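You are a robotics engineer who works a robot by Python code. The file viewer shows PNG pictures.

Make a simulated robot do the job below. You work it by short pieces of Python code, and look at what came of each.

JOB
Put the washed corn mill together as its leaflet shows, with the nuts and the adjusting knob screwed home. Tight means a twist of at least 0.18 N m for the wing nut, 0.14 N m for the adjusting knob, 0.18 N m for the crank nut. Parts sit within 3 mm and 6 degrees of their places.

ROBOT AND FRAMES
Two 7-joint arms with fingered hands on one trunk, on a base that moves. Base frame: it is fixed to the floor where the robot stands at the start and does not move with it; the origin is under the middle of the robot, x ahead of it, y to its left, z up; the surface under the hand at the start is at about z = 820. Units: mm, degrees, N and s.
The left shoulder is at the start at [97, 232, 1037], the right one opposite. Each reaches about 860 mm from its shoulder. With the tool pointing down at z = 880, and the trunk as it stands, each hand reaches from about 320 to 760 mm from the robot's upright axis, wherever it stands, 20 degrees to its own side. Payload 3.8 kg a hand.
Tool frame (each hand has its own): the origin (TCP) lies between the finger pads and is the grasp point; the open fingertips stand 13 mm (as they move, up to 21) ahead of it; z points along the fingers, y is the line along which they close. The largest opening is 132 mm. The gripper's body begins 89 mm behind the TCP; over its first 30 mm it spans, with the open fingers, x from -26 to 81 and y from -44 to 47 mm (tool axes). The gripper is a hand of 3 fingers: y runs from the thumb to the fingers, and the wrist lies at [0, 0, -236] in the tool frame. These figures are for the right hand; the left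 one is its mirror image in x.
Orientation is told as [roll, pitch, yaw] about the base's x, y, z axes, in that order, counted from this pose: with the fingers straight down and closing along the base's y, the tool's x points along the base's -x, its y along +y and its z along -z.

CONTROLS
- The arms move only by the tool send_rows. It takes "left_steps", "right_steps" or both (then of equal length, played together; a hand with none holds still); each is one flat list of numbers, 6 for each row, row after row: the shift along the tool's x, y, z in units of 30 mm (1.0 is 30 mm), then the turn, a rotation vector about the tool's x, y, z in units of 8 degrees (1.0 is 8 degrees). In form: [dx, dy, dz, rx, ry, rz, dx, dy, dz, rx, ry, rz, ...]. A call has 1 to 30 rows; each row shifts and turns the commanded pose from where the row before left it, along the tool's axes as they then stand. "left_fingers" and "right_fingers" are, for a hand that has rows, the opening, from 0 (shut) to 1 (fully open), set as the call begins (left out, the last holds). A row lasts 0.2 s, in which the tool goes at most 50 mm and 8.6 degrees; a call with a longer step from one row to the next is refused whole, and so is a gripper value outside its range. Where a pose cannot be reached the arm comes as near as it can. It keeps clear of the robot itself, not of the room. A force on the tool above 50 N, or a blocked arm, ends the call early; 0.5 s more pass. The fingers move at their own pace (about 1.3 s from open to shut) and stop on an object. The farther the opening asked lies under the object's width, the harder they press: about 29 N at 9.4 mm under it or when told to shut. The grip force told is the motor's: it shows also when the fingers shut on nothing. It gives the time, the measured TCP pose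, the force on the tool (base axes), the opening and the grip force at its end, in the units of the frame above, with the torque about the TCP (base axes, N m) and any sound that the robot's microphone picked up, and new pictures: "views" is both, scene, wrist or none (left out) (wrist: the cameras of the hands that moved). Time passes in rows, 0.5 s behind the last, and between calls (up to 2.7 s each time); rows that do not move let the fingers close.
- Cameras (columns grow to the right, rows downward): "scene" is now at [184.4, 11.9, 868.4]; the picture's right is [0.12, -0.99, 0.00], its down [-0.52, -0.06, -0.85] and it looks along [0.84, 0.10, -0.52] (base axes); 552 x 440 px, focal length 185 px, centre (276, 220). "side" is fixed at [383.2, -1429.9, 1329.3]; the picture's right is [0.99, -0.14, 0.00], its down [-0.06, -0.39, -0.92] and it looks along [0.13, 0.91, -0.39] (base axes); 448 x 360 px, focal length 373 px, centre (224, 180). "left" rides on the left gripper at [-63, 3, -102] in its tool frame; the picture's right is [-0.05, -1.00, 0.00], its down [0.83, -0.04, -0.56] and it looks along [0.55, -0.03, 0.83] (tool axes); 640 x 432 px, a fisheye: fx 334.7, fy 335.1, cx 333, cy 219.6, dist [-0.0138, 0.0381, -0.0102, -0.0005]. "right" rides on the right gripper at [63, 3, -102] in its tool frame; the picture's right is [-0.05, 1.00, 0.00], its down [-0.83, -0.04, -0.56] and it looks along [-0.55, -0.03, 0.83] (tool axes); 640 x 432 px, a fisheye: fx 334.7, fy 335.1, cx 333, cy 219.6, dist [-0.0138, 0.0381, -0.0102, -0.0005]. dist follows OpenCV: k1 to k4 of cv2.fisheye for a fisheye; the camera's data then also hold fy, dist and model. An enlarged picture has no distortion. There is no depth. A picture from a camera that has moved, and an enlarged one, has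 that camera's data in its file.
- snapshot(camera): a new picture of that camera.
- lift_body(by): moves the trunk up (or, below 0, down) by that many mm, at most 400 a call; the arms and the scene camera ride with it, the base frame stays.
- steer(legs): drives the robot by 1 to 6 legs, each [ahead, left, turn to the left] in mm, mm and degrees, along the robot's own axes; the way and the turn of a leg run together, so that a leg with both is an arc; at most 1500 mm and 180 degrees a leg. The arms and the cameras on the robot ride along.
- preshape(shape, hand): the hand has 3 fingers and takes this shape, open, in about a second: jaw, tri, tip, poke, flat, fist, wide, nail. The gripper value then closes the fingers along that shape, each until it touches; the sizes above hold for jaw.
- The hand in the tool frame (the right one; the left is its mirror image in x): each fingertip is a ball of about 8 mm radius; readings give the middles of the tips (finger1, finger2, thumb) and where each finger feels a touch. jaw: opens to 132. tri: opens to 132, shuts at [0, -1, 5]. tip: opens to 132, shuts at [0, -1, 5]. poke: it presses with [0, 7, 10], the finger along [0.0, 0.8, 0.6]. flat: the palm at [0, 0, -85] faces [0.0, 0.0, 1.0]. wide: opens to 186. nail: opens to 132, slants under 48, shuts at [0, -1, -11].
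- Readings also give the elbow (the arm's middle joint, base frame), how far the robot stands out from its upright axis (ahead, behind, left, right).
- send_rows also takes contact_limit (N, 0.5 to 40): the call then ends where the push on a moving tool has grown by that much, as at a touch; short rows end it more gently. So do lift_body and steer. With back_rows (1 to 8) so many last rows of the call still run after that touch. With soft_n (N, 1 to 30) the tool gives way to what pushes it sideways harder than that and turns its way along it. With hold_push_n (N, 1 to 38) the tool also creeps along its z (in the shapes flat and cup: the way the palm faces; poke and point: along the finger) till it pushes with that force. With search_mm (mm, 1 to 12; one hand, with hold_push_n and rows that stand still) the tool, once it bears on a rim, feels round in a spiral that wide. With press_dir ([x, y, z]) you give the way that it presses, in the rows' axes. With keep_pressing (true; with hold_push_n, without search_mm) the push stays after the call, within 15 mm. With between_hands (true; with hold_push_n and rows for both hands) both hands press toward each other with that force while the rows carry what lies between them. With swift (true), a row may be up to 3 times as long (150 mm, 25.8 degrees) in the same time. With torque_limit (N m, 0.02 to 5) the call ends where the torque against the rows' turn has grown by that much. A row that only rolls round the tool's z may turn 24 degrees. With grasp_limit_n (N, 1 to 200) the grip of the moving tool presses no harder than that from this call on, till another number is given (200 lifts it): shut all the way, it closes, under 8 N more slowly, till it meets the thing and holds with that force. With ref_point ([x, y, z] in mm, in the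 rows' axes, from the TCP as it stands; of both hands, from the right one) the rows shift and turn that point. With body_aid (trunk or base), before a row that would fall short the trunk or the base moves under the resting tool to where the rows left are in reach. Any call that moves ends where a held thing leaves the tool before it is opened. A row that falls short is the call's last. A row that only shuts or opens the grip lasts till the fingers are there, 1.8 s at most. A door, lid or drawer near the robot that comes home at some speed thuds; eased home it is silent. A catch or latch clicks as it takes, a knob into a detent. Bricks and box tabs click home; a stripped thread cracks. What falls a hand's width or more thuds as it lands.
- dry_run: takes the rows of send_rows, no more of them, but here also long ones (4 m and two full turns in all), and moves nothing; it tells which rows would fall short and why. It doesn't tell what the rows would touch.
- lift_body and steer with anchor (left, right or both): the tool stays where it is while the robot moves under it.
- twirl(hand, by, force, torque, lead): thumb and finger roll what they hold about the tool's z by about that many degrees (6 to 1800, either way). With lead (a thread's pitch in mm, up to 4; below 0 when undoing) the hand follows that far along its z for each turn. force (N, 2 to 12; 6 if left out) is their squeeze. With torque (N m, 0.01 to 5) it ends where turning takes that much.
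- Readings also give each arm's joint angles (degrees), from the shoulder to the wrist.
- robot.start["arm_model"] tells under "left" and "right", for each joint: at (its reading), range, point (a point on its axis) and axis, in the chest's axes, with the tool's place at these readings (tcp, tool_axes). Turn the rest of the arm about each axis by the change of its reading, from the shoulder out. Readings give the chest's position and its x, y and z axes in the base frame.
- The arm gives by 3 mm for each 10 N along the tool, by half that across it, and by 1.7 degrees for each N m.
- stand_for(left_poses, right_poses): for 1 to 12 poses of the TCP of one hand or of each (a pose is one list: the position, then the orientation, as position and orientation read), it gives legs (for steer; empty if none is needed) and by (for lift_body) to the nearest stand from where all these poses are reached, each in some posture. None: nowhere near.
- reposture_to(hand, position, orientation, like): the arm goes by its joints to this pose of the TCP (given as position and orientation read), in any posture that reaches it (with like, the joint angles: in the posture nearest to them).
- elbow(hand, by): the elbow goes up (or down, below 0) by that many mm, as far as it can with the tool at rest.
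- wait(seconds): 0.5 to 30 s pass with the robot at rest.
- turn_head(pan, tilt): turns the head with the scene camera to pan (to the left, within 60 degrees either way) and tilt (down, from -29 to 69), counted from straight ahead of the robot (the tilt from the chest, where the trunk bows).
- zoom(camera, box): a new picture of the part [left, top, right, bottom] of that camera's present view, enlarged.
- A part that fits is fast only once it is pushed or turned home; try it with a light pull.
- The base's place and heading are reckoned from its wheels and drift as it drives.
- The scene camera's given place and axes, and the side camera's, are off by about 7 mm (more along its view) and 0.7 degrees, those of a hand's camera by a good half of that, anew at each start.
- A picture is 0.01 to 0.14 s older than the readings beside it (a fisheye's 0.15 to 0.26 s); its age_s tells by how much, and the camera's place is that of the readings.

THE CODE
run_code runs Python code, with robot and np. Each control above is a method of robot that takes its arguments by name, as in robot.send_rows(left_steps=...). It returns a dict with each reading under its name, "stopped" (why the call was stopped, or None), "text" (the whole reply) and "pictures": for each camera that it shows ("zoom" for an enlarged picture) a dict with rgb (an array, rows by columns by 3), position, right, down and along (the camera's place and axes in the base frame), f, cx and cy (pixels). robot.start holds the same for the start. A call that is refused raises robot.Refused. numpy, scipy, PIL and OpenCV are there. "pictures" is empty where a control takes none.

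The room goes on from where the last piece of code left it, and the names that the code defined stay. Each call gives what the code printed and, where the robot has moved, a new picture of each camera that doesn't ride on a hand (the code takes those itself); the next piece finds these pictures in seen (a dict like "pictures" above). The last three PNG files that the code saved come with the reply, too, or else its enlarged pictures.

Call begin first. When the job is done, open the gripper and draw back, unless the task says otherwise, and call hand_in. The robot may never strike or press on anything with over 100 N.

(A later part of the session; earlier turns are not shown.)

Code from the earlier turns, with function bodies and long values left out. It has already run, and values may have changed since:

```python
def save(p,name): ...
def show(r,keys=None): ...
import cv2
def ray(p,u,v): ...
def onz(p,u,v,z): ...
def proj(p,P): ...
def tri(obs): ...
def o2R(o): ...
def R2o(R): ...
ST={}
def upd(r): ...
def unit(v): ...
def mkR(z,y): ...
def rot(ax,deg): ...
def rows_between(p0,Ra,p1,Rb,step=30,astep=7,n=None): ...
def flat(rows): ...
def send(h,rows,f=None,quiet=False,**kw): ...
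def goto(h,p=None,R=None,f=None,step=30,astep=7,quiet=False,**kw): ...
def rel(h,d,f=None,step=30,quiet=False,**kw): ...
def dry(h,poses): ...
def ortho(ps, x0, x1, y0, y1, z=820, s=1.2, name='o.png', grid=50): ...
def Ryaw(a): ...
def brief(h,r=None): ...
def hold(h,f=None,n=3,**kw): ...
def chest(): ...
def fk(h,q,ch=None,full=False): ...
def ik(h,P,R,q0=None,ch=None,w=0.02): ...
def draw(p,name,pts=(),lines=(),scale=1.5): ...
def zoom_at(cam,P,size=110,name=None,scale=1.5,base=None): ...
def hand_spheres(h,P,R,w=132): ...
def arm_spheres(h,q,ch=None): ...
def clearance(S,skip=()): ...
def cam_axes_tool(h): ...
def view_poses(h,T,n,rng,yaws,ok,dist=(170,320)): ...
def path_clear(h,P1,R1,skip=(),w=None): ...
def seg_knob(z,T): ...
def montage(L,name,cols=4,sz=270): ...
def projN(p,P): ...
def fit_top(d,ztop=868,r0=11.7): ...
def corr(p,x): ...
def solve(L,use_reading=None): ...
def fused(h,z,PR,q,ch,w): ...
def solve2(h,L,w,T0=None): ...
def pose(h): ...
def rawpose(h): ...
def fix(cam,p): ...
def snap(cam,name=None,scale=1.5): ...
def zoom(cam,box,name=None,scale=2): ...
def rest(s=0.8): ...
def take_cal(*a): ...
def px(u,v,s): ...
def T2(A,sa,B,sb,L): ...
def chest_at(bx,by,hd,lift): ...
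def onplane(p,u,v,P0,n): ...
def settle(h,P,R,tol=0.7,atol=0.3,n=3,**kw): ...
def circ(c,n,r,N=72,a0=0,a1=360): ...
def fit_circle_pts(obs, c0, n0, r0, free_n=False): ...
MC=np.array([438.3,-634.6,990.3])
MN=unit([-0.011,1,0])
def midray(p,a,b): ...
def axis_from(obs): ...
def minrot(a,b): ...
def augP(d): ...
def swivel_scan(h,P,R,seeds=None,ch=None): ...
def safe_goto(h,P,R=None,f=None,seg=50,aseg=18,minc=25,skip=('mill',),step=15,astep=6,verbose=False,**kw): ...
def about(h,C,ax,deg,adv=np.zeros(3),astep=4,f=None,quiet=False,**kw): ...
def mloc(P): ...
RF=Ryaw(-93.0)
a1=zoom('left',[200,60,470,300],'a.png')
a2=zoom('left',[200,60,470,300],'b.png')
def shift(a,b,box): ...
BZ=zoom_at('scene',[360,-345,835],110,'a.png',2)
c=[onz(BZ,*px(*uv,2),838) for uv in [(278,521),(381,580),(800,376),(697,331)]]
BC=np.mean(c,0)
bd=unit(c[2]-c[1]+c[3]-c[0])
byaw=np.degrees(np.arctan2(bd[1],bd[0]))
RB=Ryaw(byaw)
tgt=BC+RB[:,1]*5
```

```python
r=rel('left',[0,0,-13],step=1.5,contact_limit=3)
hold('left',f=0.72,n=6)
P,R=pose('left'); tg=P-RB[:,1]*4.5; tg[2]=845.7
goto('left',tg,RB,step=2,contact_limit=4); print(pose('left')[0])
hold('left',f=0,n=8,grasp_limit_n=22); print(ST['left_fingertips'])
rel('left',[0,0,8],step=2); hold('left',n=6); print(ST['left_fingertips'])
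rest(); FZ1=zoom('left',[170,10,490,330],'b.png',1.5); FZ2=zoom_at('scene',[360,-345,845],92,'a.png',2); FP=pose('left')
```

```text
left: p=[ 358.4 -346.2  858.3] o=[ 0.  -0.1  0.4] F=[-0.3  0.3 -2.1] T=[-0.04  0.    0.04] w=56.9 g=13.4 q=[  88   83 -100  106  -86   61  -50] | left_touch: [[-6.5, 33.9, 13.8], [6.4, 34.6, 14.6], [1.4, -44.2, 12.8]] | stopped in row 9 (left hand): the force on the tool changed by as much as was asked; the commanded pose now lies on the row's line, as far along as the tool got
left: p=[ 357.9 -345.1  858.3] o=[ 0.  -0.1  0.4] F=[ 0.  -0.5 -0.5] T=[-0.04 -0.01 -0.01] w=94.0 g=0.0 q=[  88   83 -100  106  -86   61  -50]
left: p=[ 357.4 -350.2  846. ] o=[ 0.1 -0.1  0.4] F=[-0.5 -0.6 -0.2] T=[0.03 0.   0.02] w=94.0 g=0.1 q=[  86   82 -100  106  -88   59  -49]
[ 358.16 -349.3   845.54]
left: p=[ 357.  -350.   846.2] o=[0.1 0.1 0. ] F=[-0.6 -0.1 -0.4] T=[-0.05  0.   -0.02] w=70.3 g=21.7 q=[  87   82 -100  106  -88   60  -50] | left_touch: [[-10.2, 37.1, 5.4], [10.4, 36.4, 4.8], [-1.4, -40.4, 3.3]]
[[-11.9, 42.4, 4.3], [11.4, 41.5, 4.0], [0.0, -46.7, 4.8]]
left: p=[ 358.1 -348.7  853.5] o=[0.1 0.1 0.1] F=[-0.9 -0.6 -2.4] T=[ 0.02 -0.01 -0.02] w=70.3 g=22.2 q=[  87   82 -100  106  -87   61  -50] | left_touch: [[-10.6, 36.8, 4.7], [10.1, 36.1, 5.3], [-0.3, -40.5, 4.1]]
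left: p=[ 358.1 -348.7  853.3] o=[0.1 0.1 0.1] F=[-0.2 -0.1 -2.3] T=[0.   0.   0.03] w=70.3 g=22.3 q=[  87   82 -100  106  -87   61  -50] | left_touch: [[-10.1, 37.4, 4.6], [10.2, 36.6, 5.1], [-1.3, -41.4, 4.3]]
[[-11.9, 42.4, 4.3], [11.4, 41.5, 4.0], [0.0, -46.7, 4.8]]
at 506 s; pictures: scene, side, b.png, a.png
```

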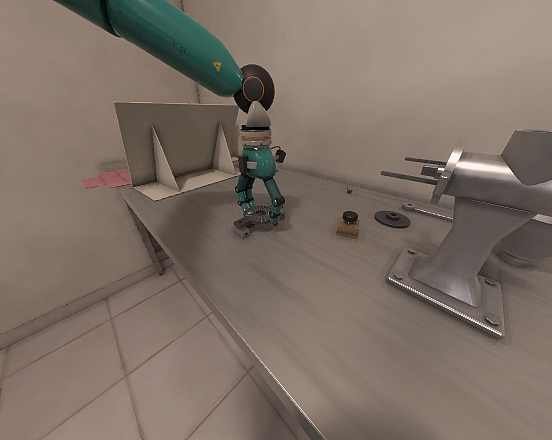

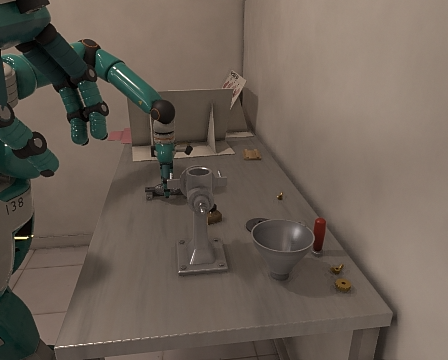

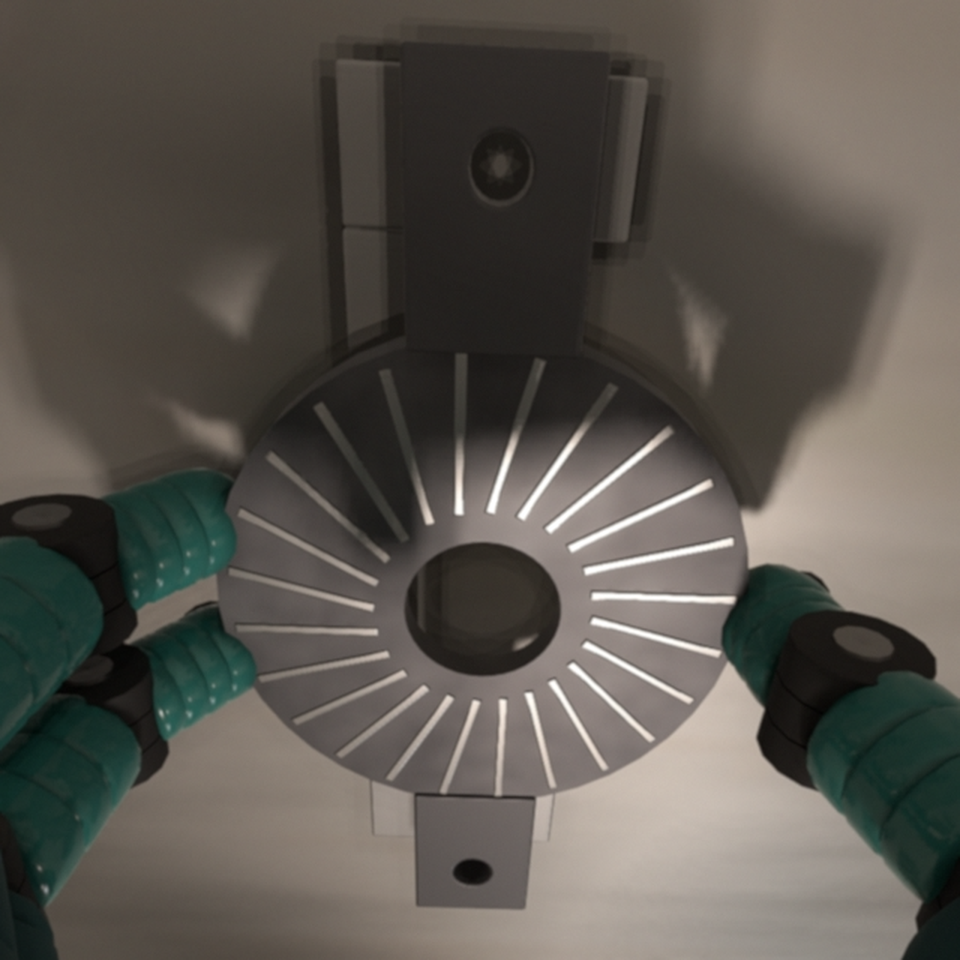

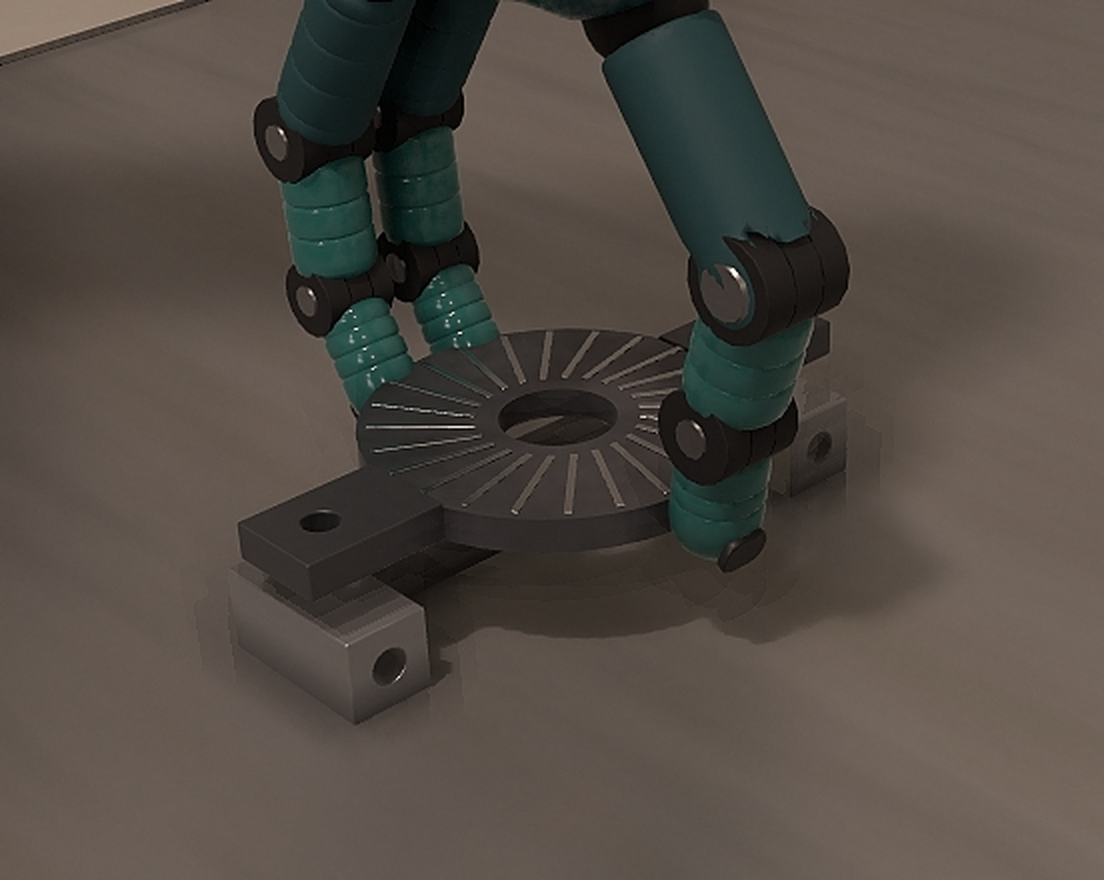

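```python
RV=mkR(-MN,[0,0,-1])
rel('left',[0,0,25],step=5,quiet=True)
ok=safe_goto('left',[400,-420,910],rot([1,0,0],-40)@RB,step=8,astep=4)
ok=safe_goto('left',[438,-510,990],RV,step=8,astep=4)
upd(robot.turn_head(pan=20,tilt=12)); rest()
lp=snap('left','l.png'); MS=zoom_at('scene',MC-MN*20,200,'a.png',2)
```

```text
left: p=[ 400.6 -420.3  911. ] o=[-39.9   0.    0.4] F=[ 0.   0.2 -1.6] T=[0.01 0.01 0.01] w=69.6 g=22.3 q=[ 75  82 -85  88 -39  59 -90] | left_touch: [[-9.5, 37.4, 5.7], [10.5, 35.3, 4.8], [-1.5, -40.1, 3.7]]
   elbow [132.3, -194.0, 1206.9] (228.5, 'leaf2')
left: p=[ 437.  -510.4  988.1] o=[-90.1   0.4   0.3] F=[ 0.2  0.  -2.3] T=[ 0.02 -0.04  0.02] w=69.9 g=21.9 q=[  58   65  -66   69    1   76 -113] | left_touch: [[-10.3, 37.1, 4.7], [9.5, 35.7, 5.4], [-2.0, -39.7, 4.1]]
   elbow [161.7, -229.6, 1102.2] (155.5, 'table')
at 518 s; pictures: scene, side, l.png, a.png
```

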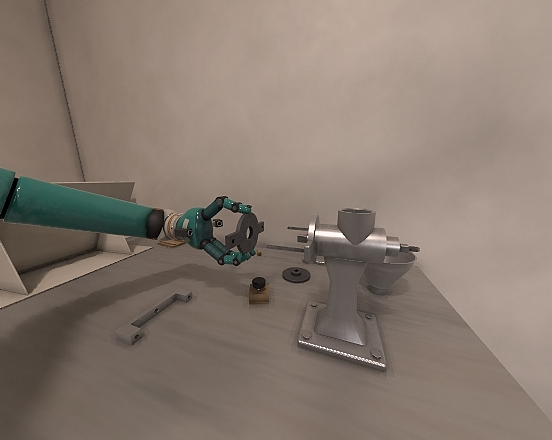

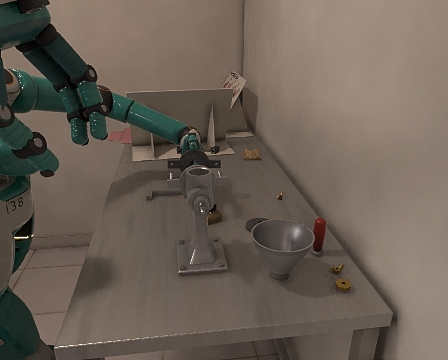

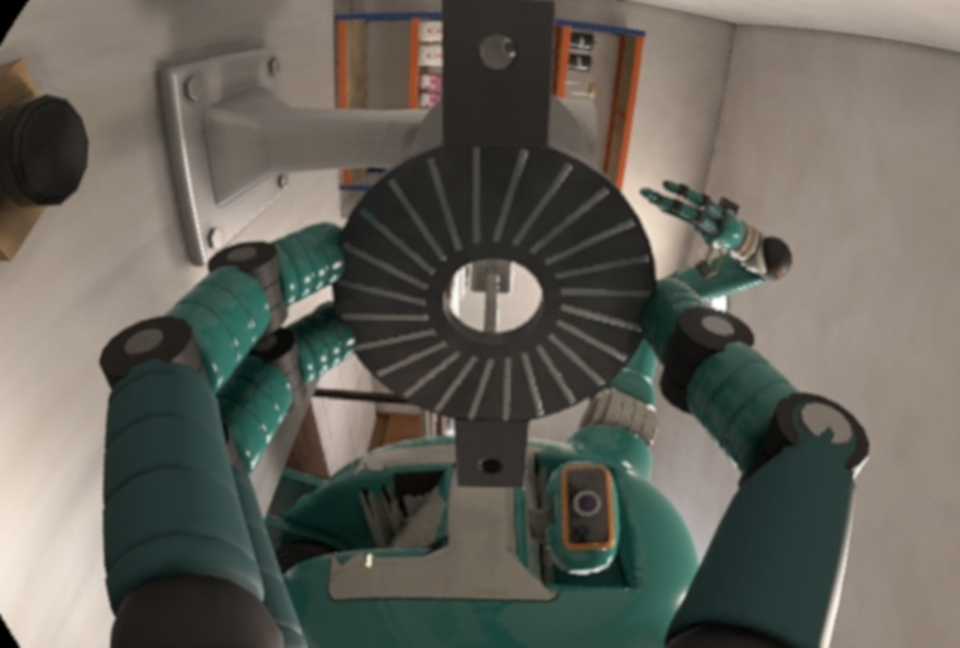

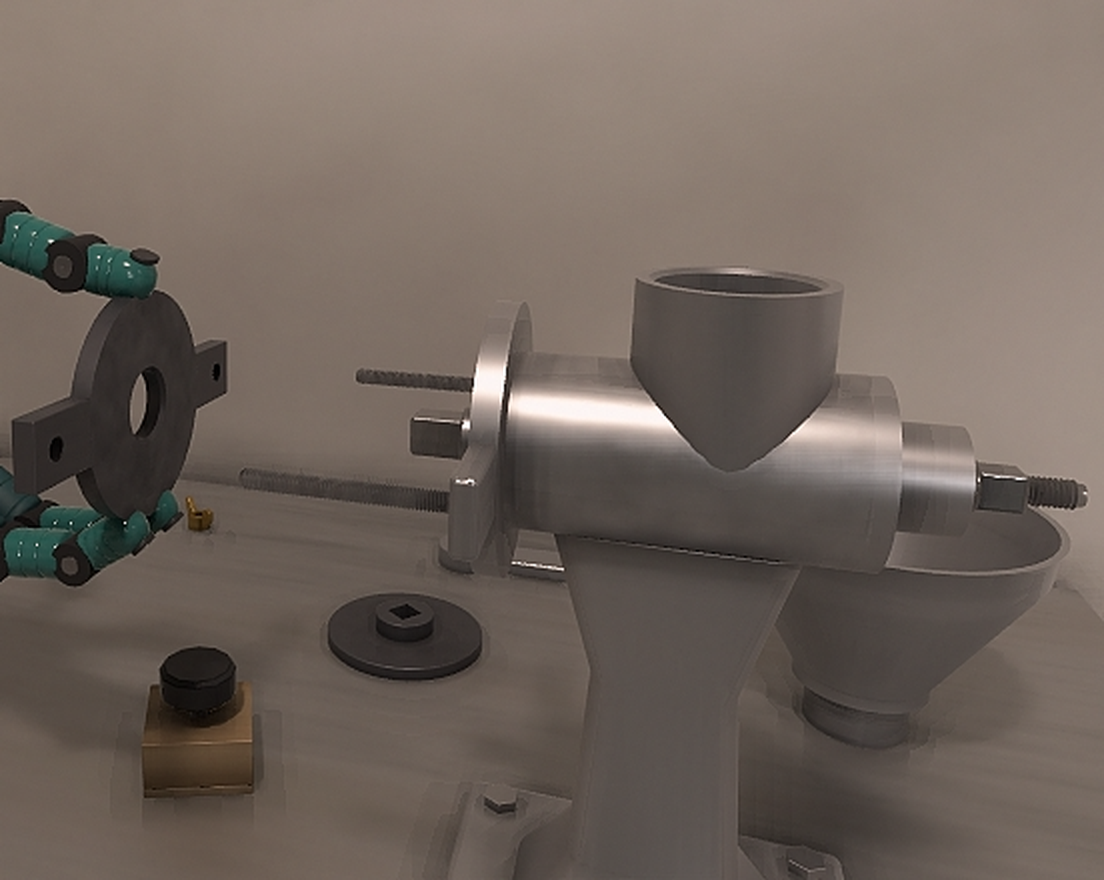

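```python
RTOP=rot([0,1,0],-12)@Ryaw(90)
ok=safe_goto('right',[400,-850,1190],rot([0,1,0],-15)@Ryaw(40),f=1,step=25)
ok=safe_goto('right',[450,-655,1125],RTOP,step=20)
rest(); rp=snap('right','r.png'); MT=zoom_at('right',MC+MN*65,330,'a.png',base=rp)
MS=zoom_at('scene',MC+MN*55,130,'b.png',2)
```

```text
right: p=[ 397.9 -850.2 1189.7] o=[-10.  -11.3  41.2] F=[ 0.8 -0.3  0.5] T=[-0.01  0.03 -0.01] w=131.6 g=0.2 q=[116  62 -69 102 104 -98 -62]
   elbow [216.0, -1111.0, 1341.7] (339.0, 'mill')
right: p=[ 452.7 -653.9 1125.8] o=[-11.9  -0.2  89.8] F=[ 0.6 -0.2 -0.1] T=[-0.03  0.03 -0.01] w=131.6 g=0.1 q=[ 116   26  -73   69   96  -94 -111]
   elbow [277.1, -922.0, 1304.4] (240.1, 'mill')
at 529 s; pictures: scene, side, r.png, a.png, b.png
```

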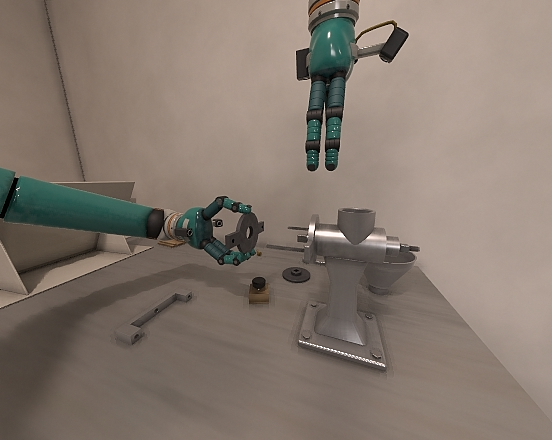

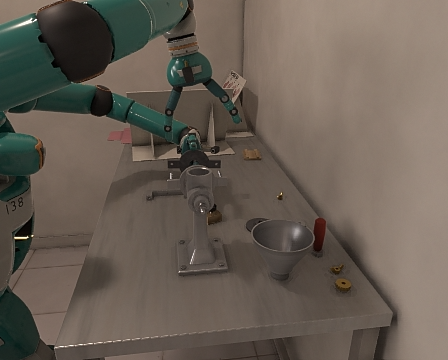

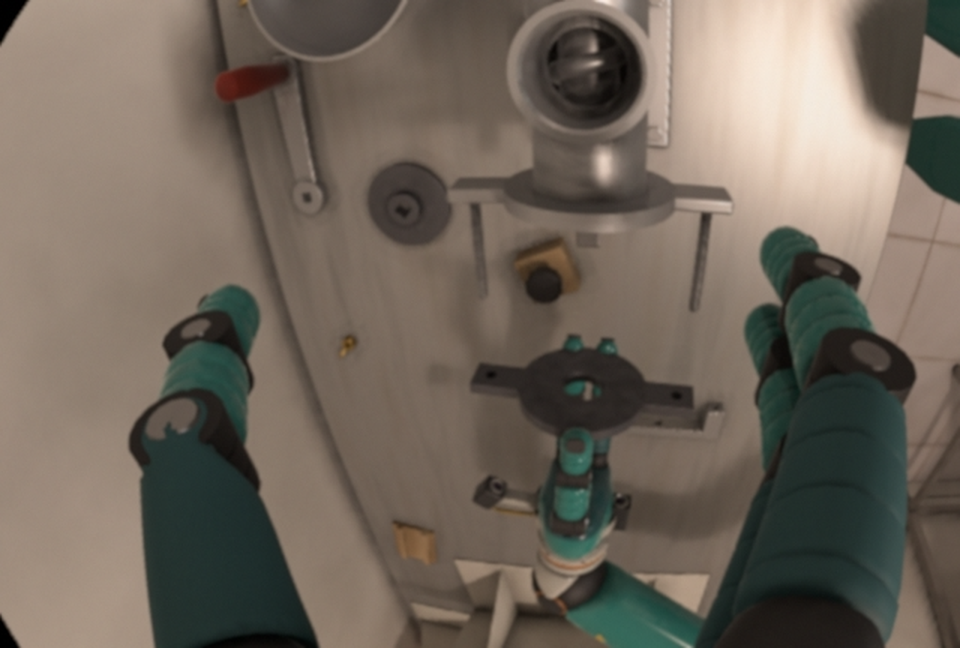

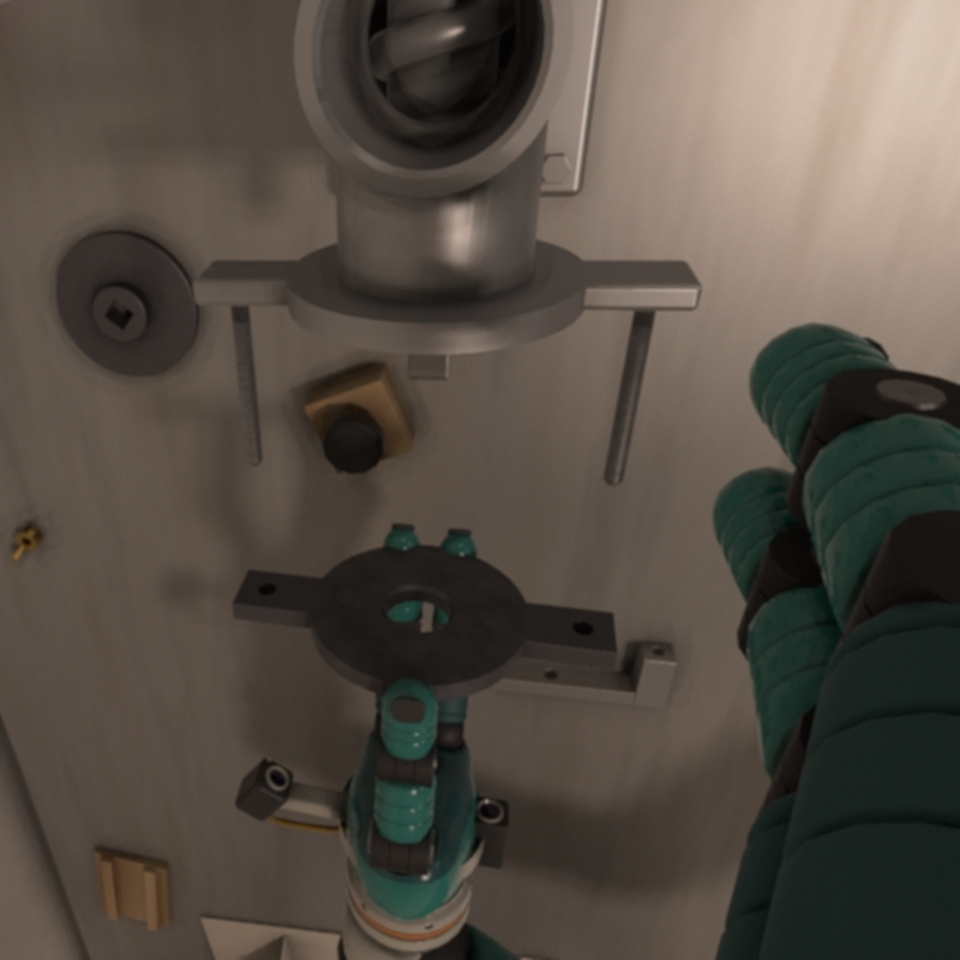

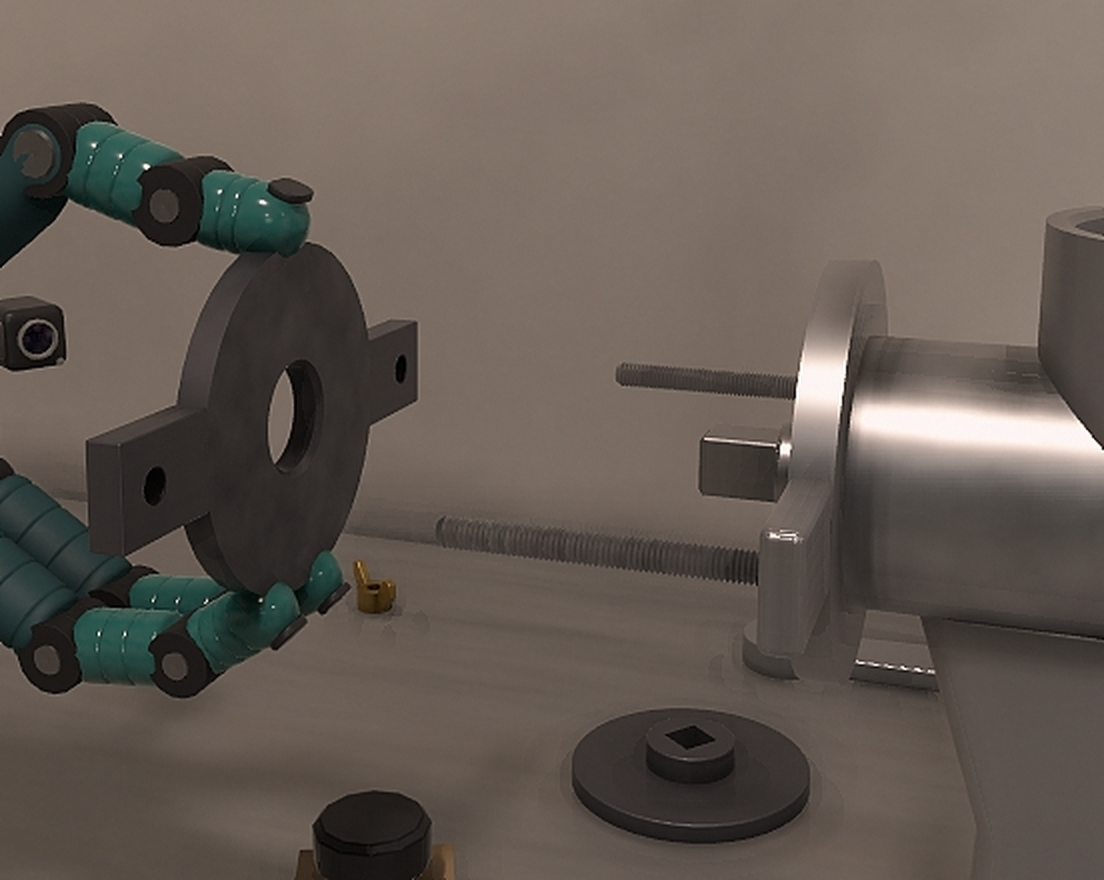

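```python
Q=T2(MT,1.5,MS,2,dict(nt=((613,481),(438,531)),ft=((256,461),(617,374)),nh=((583,628),(154,486)),fh=((267,589),(401,369)),ch=((418,603),(295,416)),sq=((447,377),(700,436)),e1=((617,652),(120,445)),e2=((616,613),(121,553))))
print(np.linalg.norm(Q['nt']-Q['ft']),np.linalg.norm(Q['nh']-Q['fh']))
MX=unit((Q['ft']-Q['nt'])*[1,1,0]); MN=np.array([-MX[1],MX[0],0]); MC=(Q['ft']+Q['nt'])/2-MN*59.5; print(MC,MN,mloc(Q['sq']))
P,R=pose('left'); print(P)
for k in ('nh','fh','ch','e1','e2'): print(k,R.T@(Q[k]-P),mloc(Q[k]))
```

```text
nt [ 379.99 -577.6   989.97] [0.51, 0.51]
ft [ 496.17 -576.25  989.85] [0.19, 0.19]
nh [ 380.57 -517.87  991.87] [0.86, 0.86]
fh [ 497.04 -516.88  986.27] [0.66, 0.66]
ch [ 438.47 -518.22  989.13] [0.36, 0.36]
sq [ 433.17 -612.85  995.57] [0.02, 0.02]
e1 [ 370.47 -518.02 1002.97] [0.7, 0.7]
e2 [ 368.5  -518.14  982.53] [0.66, 0.66]
116.19045760589397 116.6122318023925
[ 438.77 -636.42  989.91] [-0.01  1.    0.  ] [-5.3 23.6  5.7]
[ 437.29 -509.16  988.69]
nh [56.81 -2.69  8.31] [-56.8 119.2   2. ]
fh [-59.71   1.92   8.13] [ 59.7 118.9  -3.6]
ch [-1.11 -0.44  9.07] [  1.1 118.2  -0.8]
e1 [ 67.   -13.71   8.4 ] [-66.9 119.2  13.1]
e2 [68.8   6.75  8.49] [-68.9 119.1  -7.4]
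at 529 s; pictures: none, as the robot has not moved
```

```python
def place(o,xo,zo,O,X,Z):
    # tool pose that brings the held frame (o,xo,zo in tool axes) onto (O,X,Z in base axes)
    def fr(x,z): x=unit(x); z=np.array(z,float); z=unit(z-x*(z@x)); return np.column_stack([x,np.cross(z,x),z])
    R=fr(X,Z)@fr(xo,zo).T; return np.array(O)-R@np.array(o),R
nh=R.T@(Q['nh']-P); fh=R.T@(Q['fh']-P); bo=(nh+fh)/2; bx=fh-nh
Pt,Rt=place(bo,bx,[0,0,1],MC+MN*64,MX,-MN)
goto('left',Pt+MN*10,Rt,step=8,astep=2); settle('left',Pt,Rt,tol=0.5,atol=0.2)
rest(); MT=zoom_at('right',MC+MN*60,230,'a.png'); MS=zoom_at('scene',MC+MN*60,92,'b.png',2); LZ=zoom('left',[270,0,390,80],'c.png',1.2)
```

```text
left: p=[ 435.8 -556.7  989.9] o=[-90.2  -2.7   0.6] F=[-0.2  0.3 -2.1] T=[0.   0.   0.02] w=69.1 g=22.2 q=[  58   63  -67   75    1   68 -116] | left_touch: [[-9.5, 37.7, 5.4], [10.5, 37.1, 4.5], [-1.5, -39.1, 3.8]]
err [-0.64 -0.26 -0.21] [ 0.07  0.22 -0.24]
at 534 s; pictures: scene, side, a.png, b.png, c.png
```

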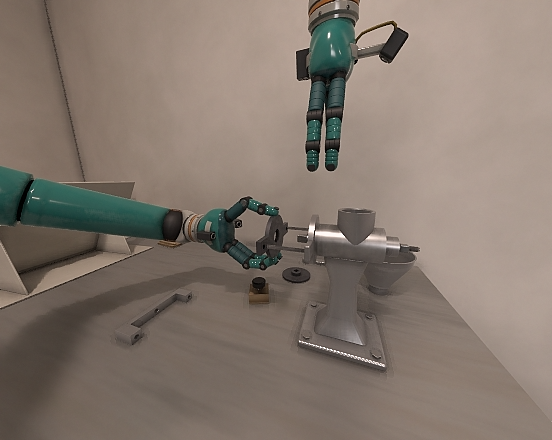

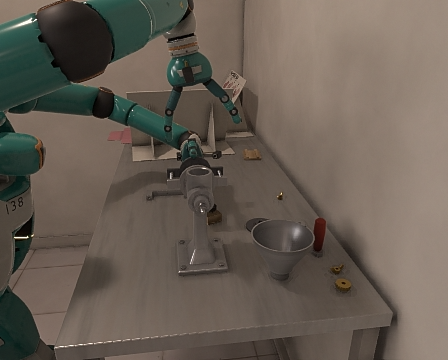

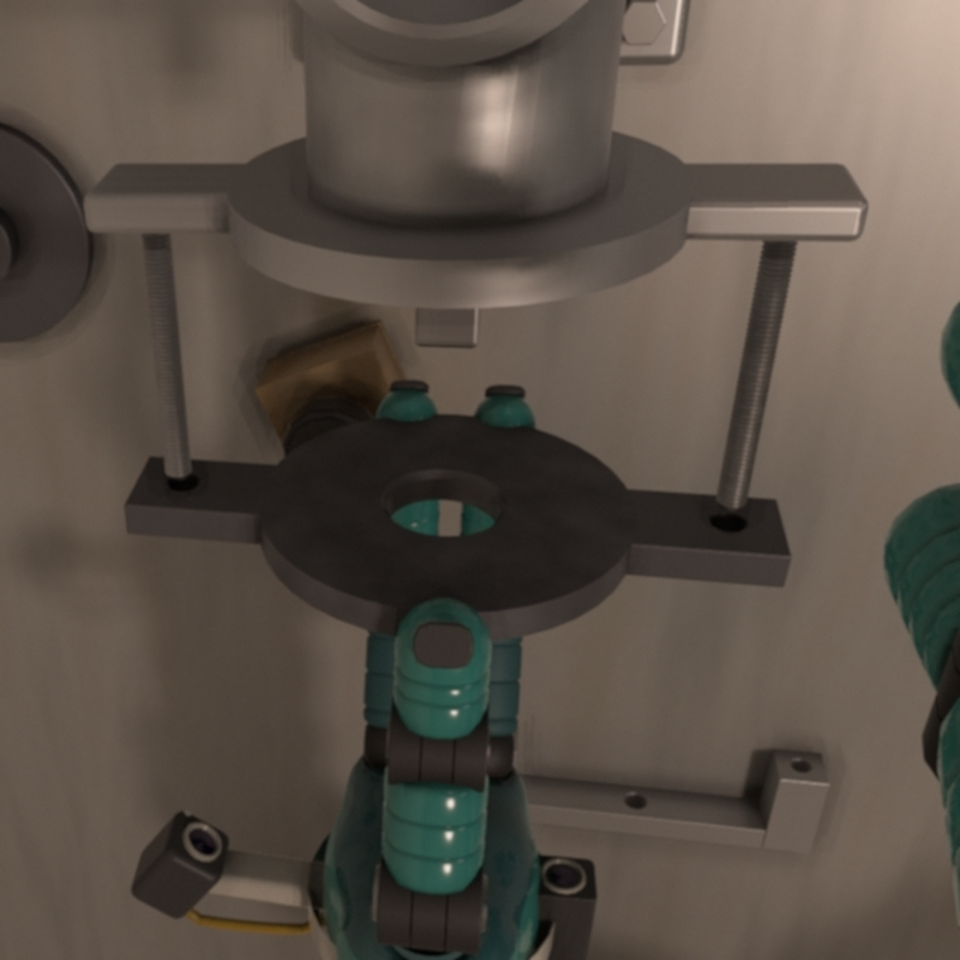

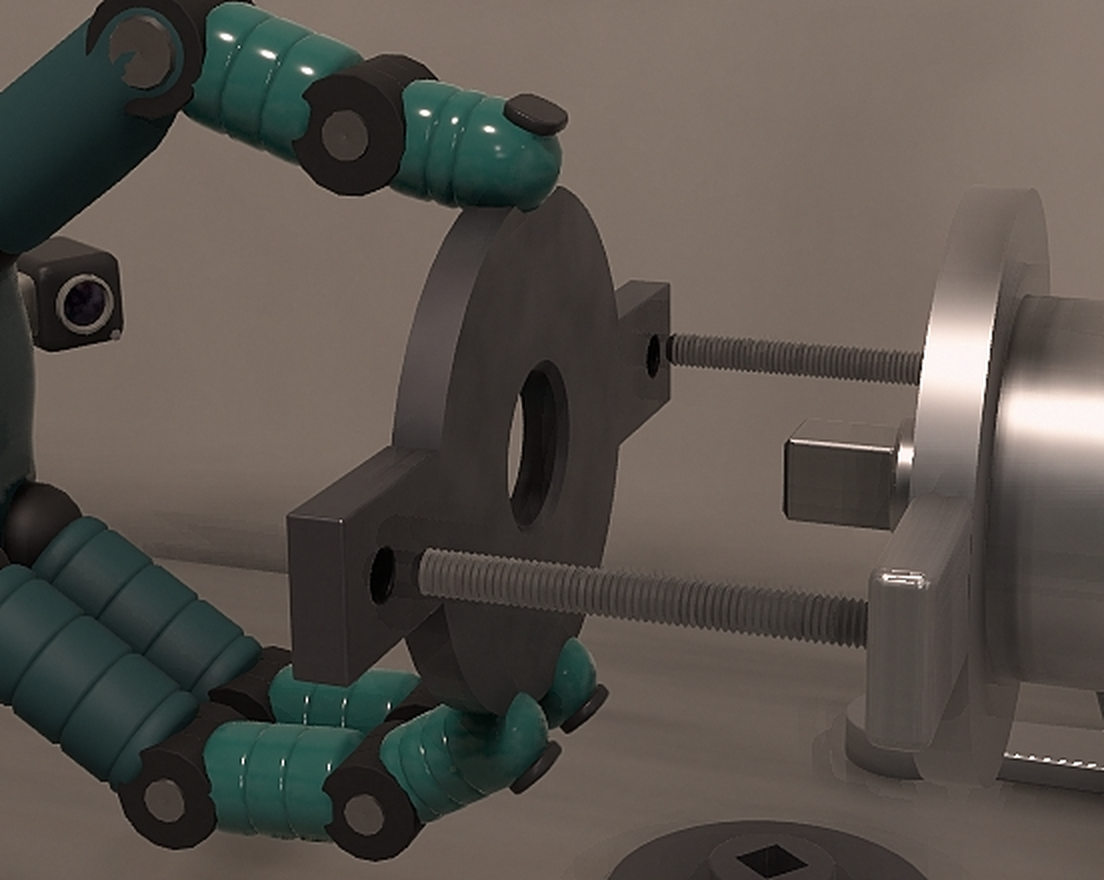

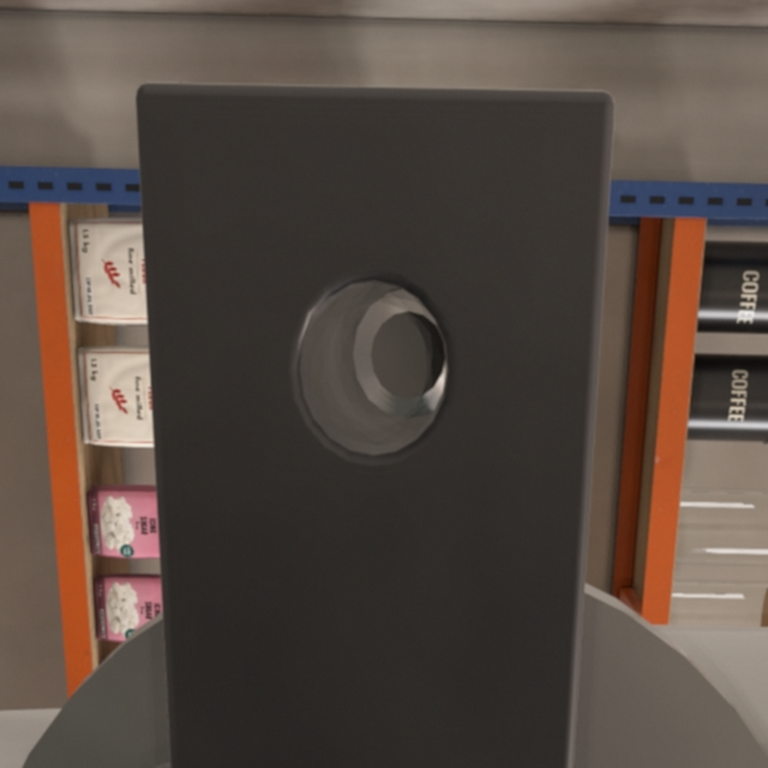

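```python
Q=T2(MT,1.5,MS,2,dict(nt=((732,504),(418,572)),ft=((178,474),(669,349)),nh=((729,521),(382,574)),fh=((183,481),(654,356))))
for k in Q: print(k,mloc(Q[k]))
dv=(Q['nt']-Q['nh']+Q['ft']-Q['fh'])/2; dv-=MN*(dv@MN); print(dv)
rel('left',dv,quiet=True); hold('left',n=2)
r=rel('left',-MN*16,step=1.5,contact_limit=3); hold('left',n=3)
rest(); MS=zoom_at('scene',MC+MN*50,92,'b.png',2); LZ=zoom('left',[270,0,390,80],'c.png',1.2)
```

```text
nt [ 380.09 -578.06  989.9 ] [0.55, 0.55]
ft [ 497.15 -576.31  989.54] [0.18, 0.18]
nh [ 379.8  -573.3   989.08] [0.43, 0.43]
fh [ 496.5  -573.76  988.22] [0.19, 0.19]
nt [-58.  59.  -0.]
ft [59.1 59.4 -0.4]
nh [-58.2  63.8  -0.8]
fh [58.5 62.  -1.7]
[0.43 0.   1.07]
left: p=[ 436.7 -564.9  990.3] o=[-89.9  -2.1   0.4] F=[ 0.3 -0.2 -2.7] T=[0.03 0.01 0.02] w=69.1 g=21.9 q=[  59   63  -67   75    1   66 -115] | left_touch: [[-10.0, 38.3, 5.9], [10.2, 36.6, 4.8], [-1.4, -38.9, 4.1]]
left: p=[ 435.6 -581.3  989.1] o=[-89.9  -2.1   0.3] F=[-0.4  0.3 -2. ] T=[ 0.01 -0.06  0.02] w=69.0 g=21.4 q=[  59   62  -67   77    0   64 -115] | left_touch: [[-9.1, 38.0, 5.0], [9.8, 36.9, 5.0], [-1.8, -38.9, 2.9]]
left: p=[ 435.7 -581.3  988.9] o=[-89.8  -2.1   0.4] F=[-0.3 -0.2 -1.4] T=[ 0.02 -0.04  0.05] w=69.0 g=21.5 q=[  59   62  -67   77    0   64 -115] | left_touch: [[-10.3, 37.7, 4.9], [9.8, 37.7, 4.7], [-1.6, -39.4, 2.7]]
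at 539 s; pictures: scene, side, b.png, c.png
```

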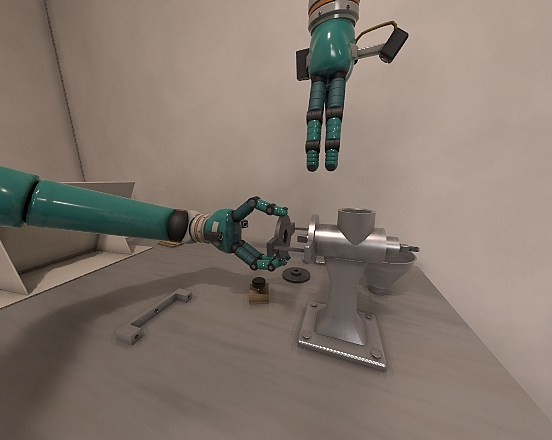

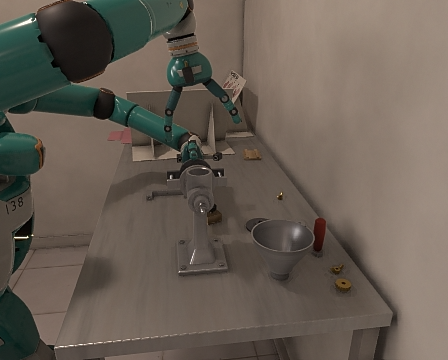

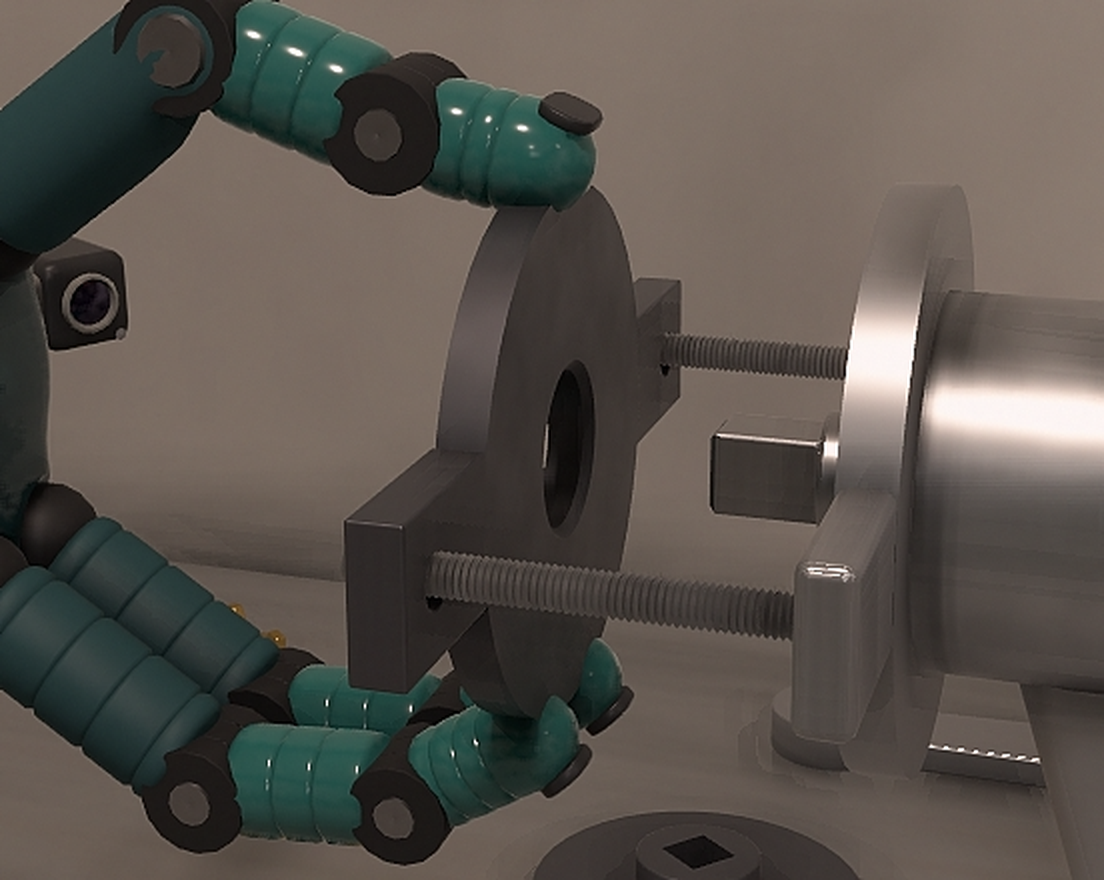

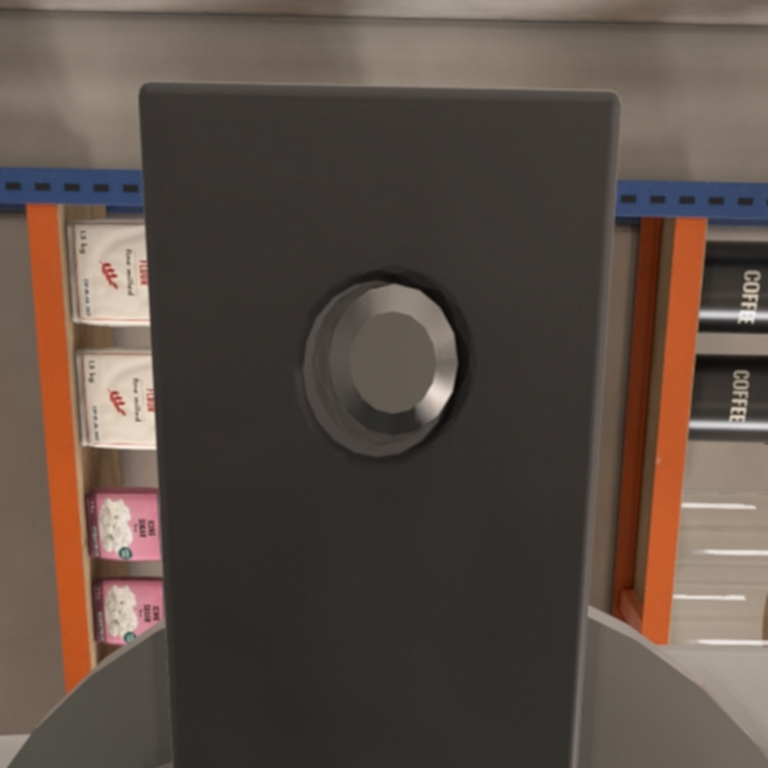

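```python
rel('left',[0.2,0,0.4],quiet=True)
r=rel('left',-MN*48,step=2,contact_limit=6); hold('left',n=3); print(mloc(pose('left')[0]))
rest(); MS=zoom_at('scene',MC+MN*20,92,'b.png',2); MT=zoom_at('right',MC+MN*30,230,'a.png')
```

```text
left: p=[ 436.5 -626.6  989.7] o=[-89.7  -2.2   0.4] F=[-0.2  5.3 -2.8] T=[ 0.14 -0.02  0.03] w=68.6 g=22.0 q=[  61   58  -68   80    0   57 -114] | left_touch: [[-10.9, 38.5, 6.1], [10.6, 38.1, 6.6], [-1.1, -38.7, 4.0]]
left: p=[ 436.5 -626.6  989.7] o=[-89.7  -2.1   0.4] F=[-0.1  4.7 -3.9] T=[0.13 0.01 0.08] w=68.6 g=21.7 q=[  61   59  -68   81    0   57 -114] | left_touch: [[-10.9, 39.2, 6.1], [9.9, 38.9, 6.1], [0.2, -38.6, 3.9]]
[-3.2  9.  -0.3]
at 545 s; pictures: scene, side, b.png, a.png
```

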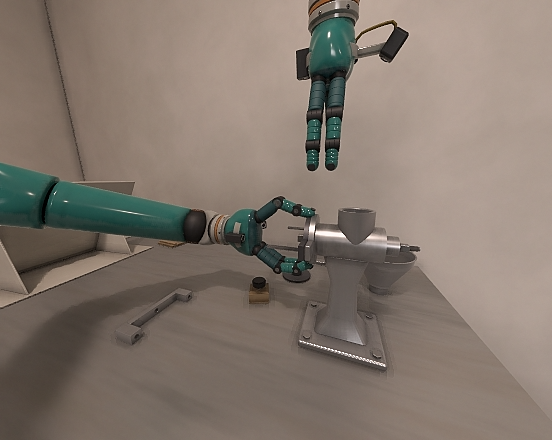

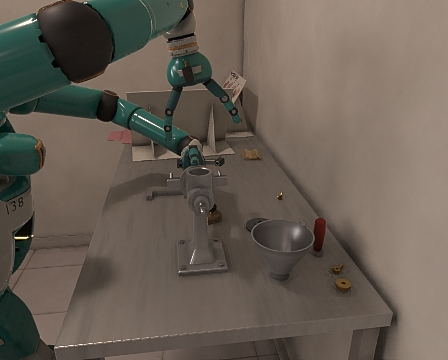

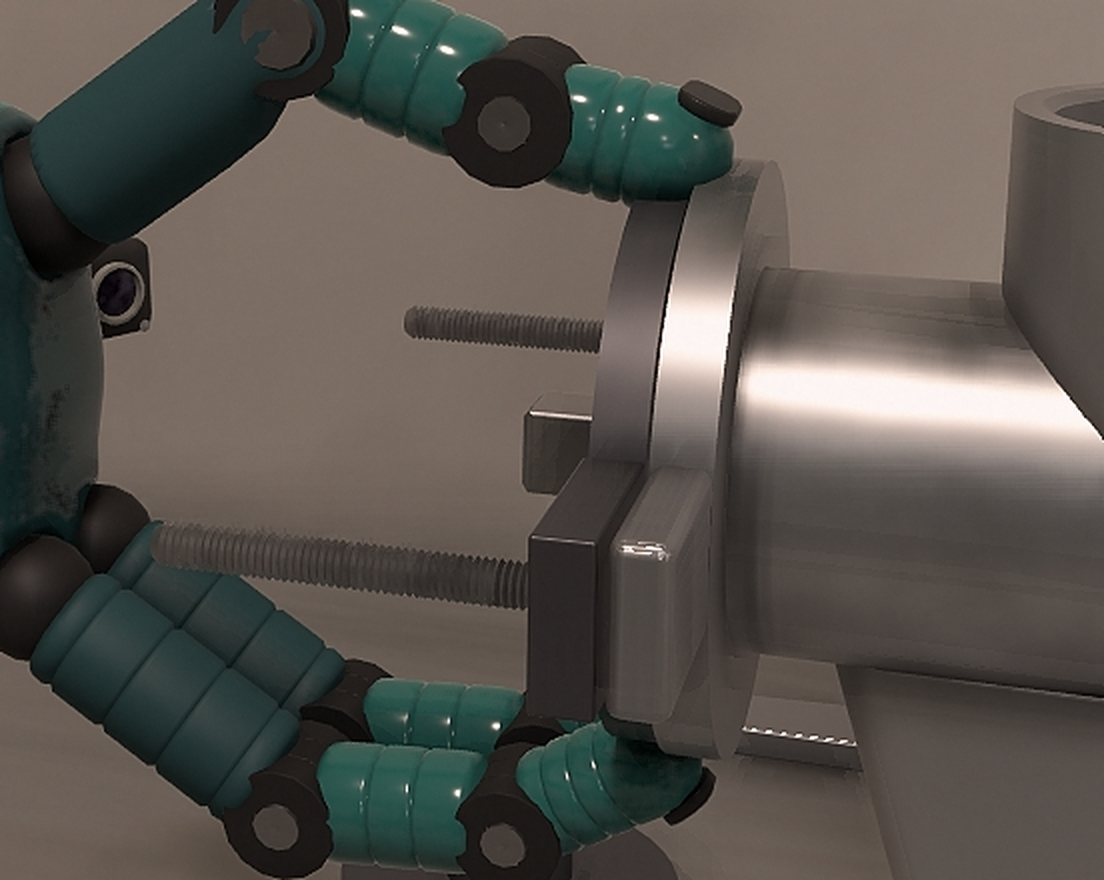

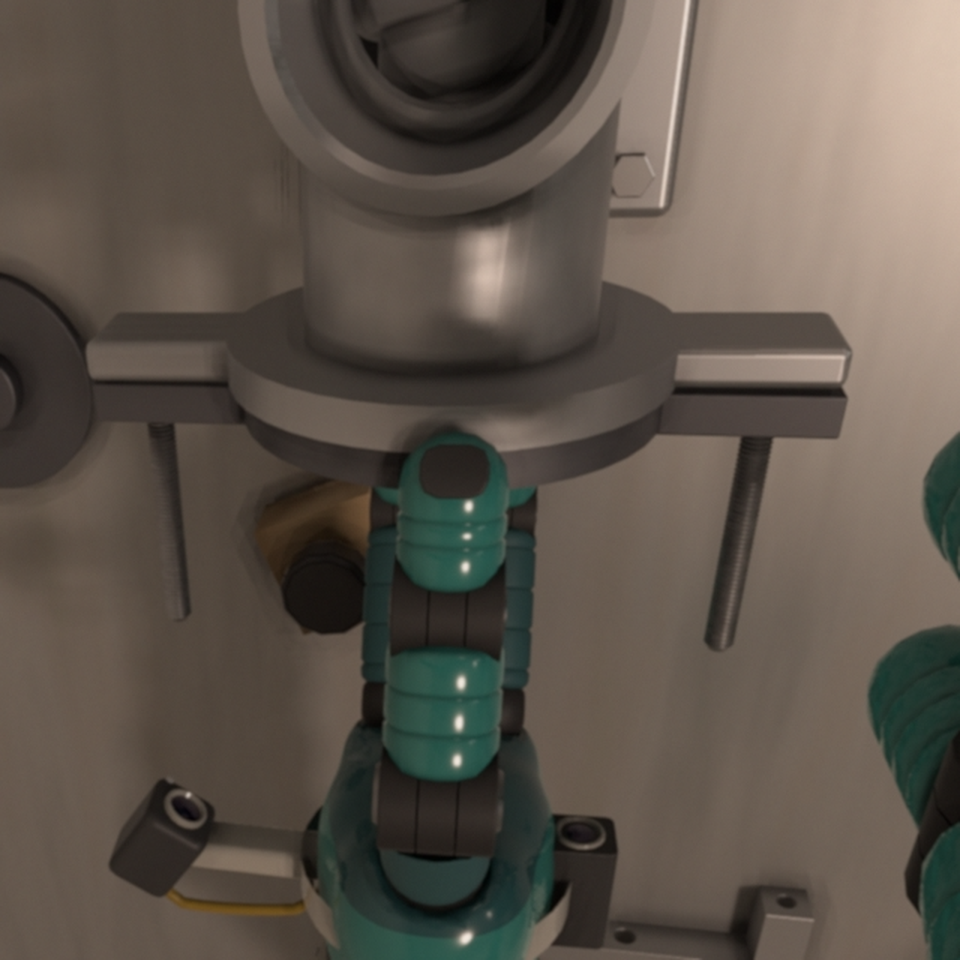

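```python
hold('left',f=0.75,n=6)
rel('left',MN*25,step=5,quiet=True)
hold('left',f=0.3,n=6,quiet=True)
r=rel('left',-MN*16,step=1.5,contact_limit=8); hold('left',n=4); print(mloc(pose('left')[0]))
rel('left',MN*70,step=8)
rest(); MS=zoom_at('scene',MC+MN*20,92,'b.png',2); MT=zoom_at('right',MC+MN*30,230,'a.png')
B2=zoom_at('scene',[601,-560,830],60,'c.png',2)
```

```text
left: p=[ 436.2 -626.3  989.6] o=[-89.7  -2.1   0.4] F=[0.  0.2 0. ] T=[-0.01  0.02  0.02] w=97.3 g=0.0 q=[  61   59  -68   80    0   57 -114]
left: p=[ 436.4 -614.5  989.8] o=[-89.7  -2.2   0.5] F=[-0.1  3.2  0.1] T=[ 0.   -0.01  0.02] w=40.5 g=0.1 q=[  60   59  -67   80   -1   59 -114] | left_touch: [[-13.7, 26.0, 14.3], -, [-3.3, -32.1, 13.3]] | stopped in row 11 (left hand): the force on the tool changed by as much as was asked; the commanded pose now lies on the row's line, as far along as the tool got
left: p=[ 436.5 -614.1  989.9] o=[-89.7  -2.2   0.5] F=[-0.5  4.5 -0.4] T=[-0.08 -0.04 -0.02] w=39.7 g=0.1 q=[  60   60  -67   80   -1   59 -114] | left_touch: [-, -, [-1.7, -32.3, 14.0]]
[-2.4 21.9  0.5]
left: p=[ 435.9 -546.3  990.5] o=[-89.8  -2.1   0.3] F=[-0.1  0.4 -0.2] T=[-0.02  0.   -0.04] w=39.7 g=0.0 q=[  57   64  -65   74   -1   69 -114]
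at 559 s; pictures: scene, side, b.png, a.png, c.png
```

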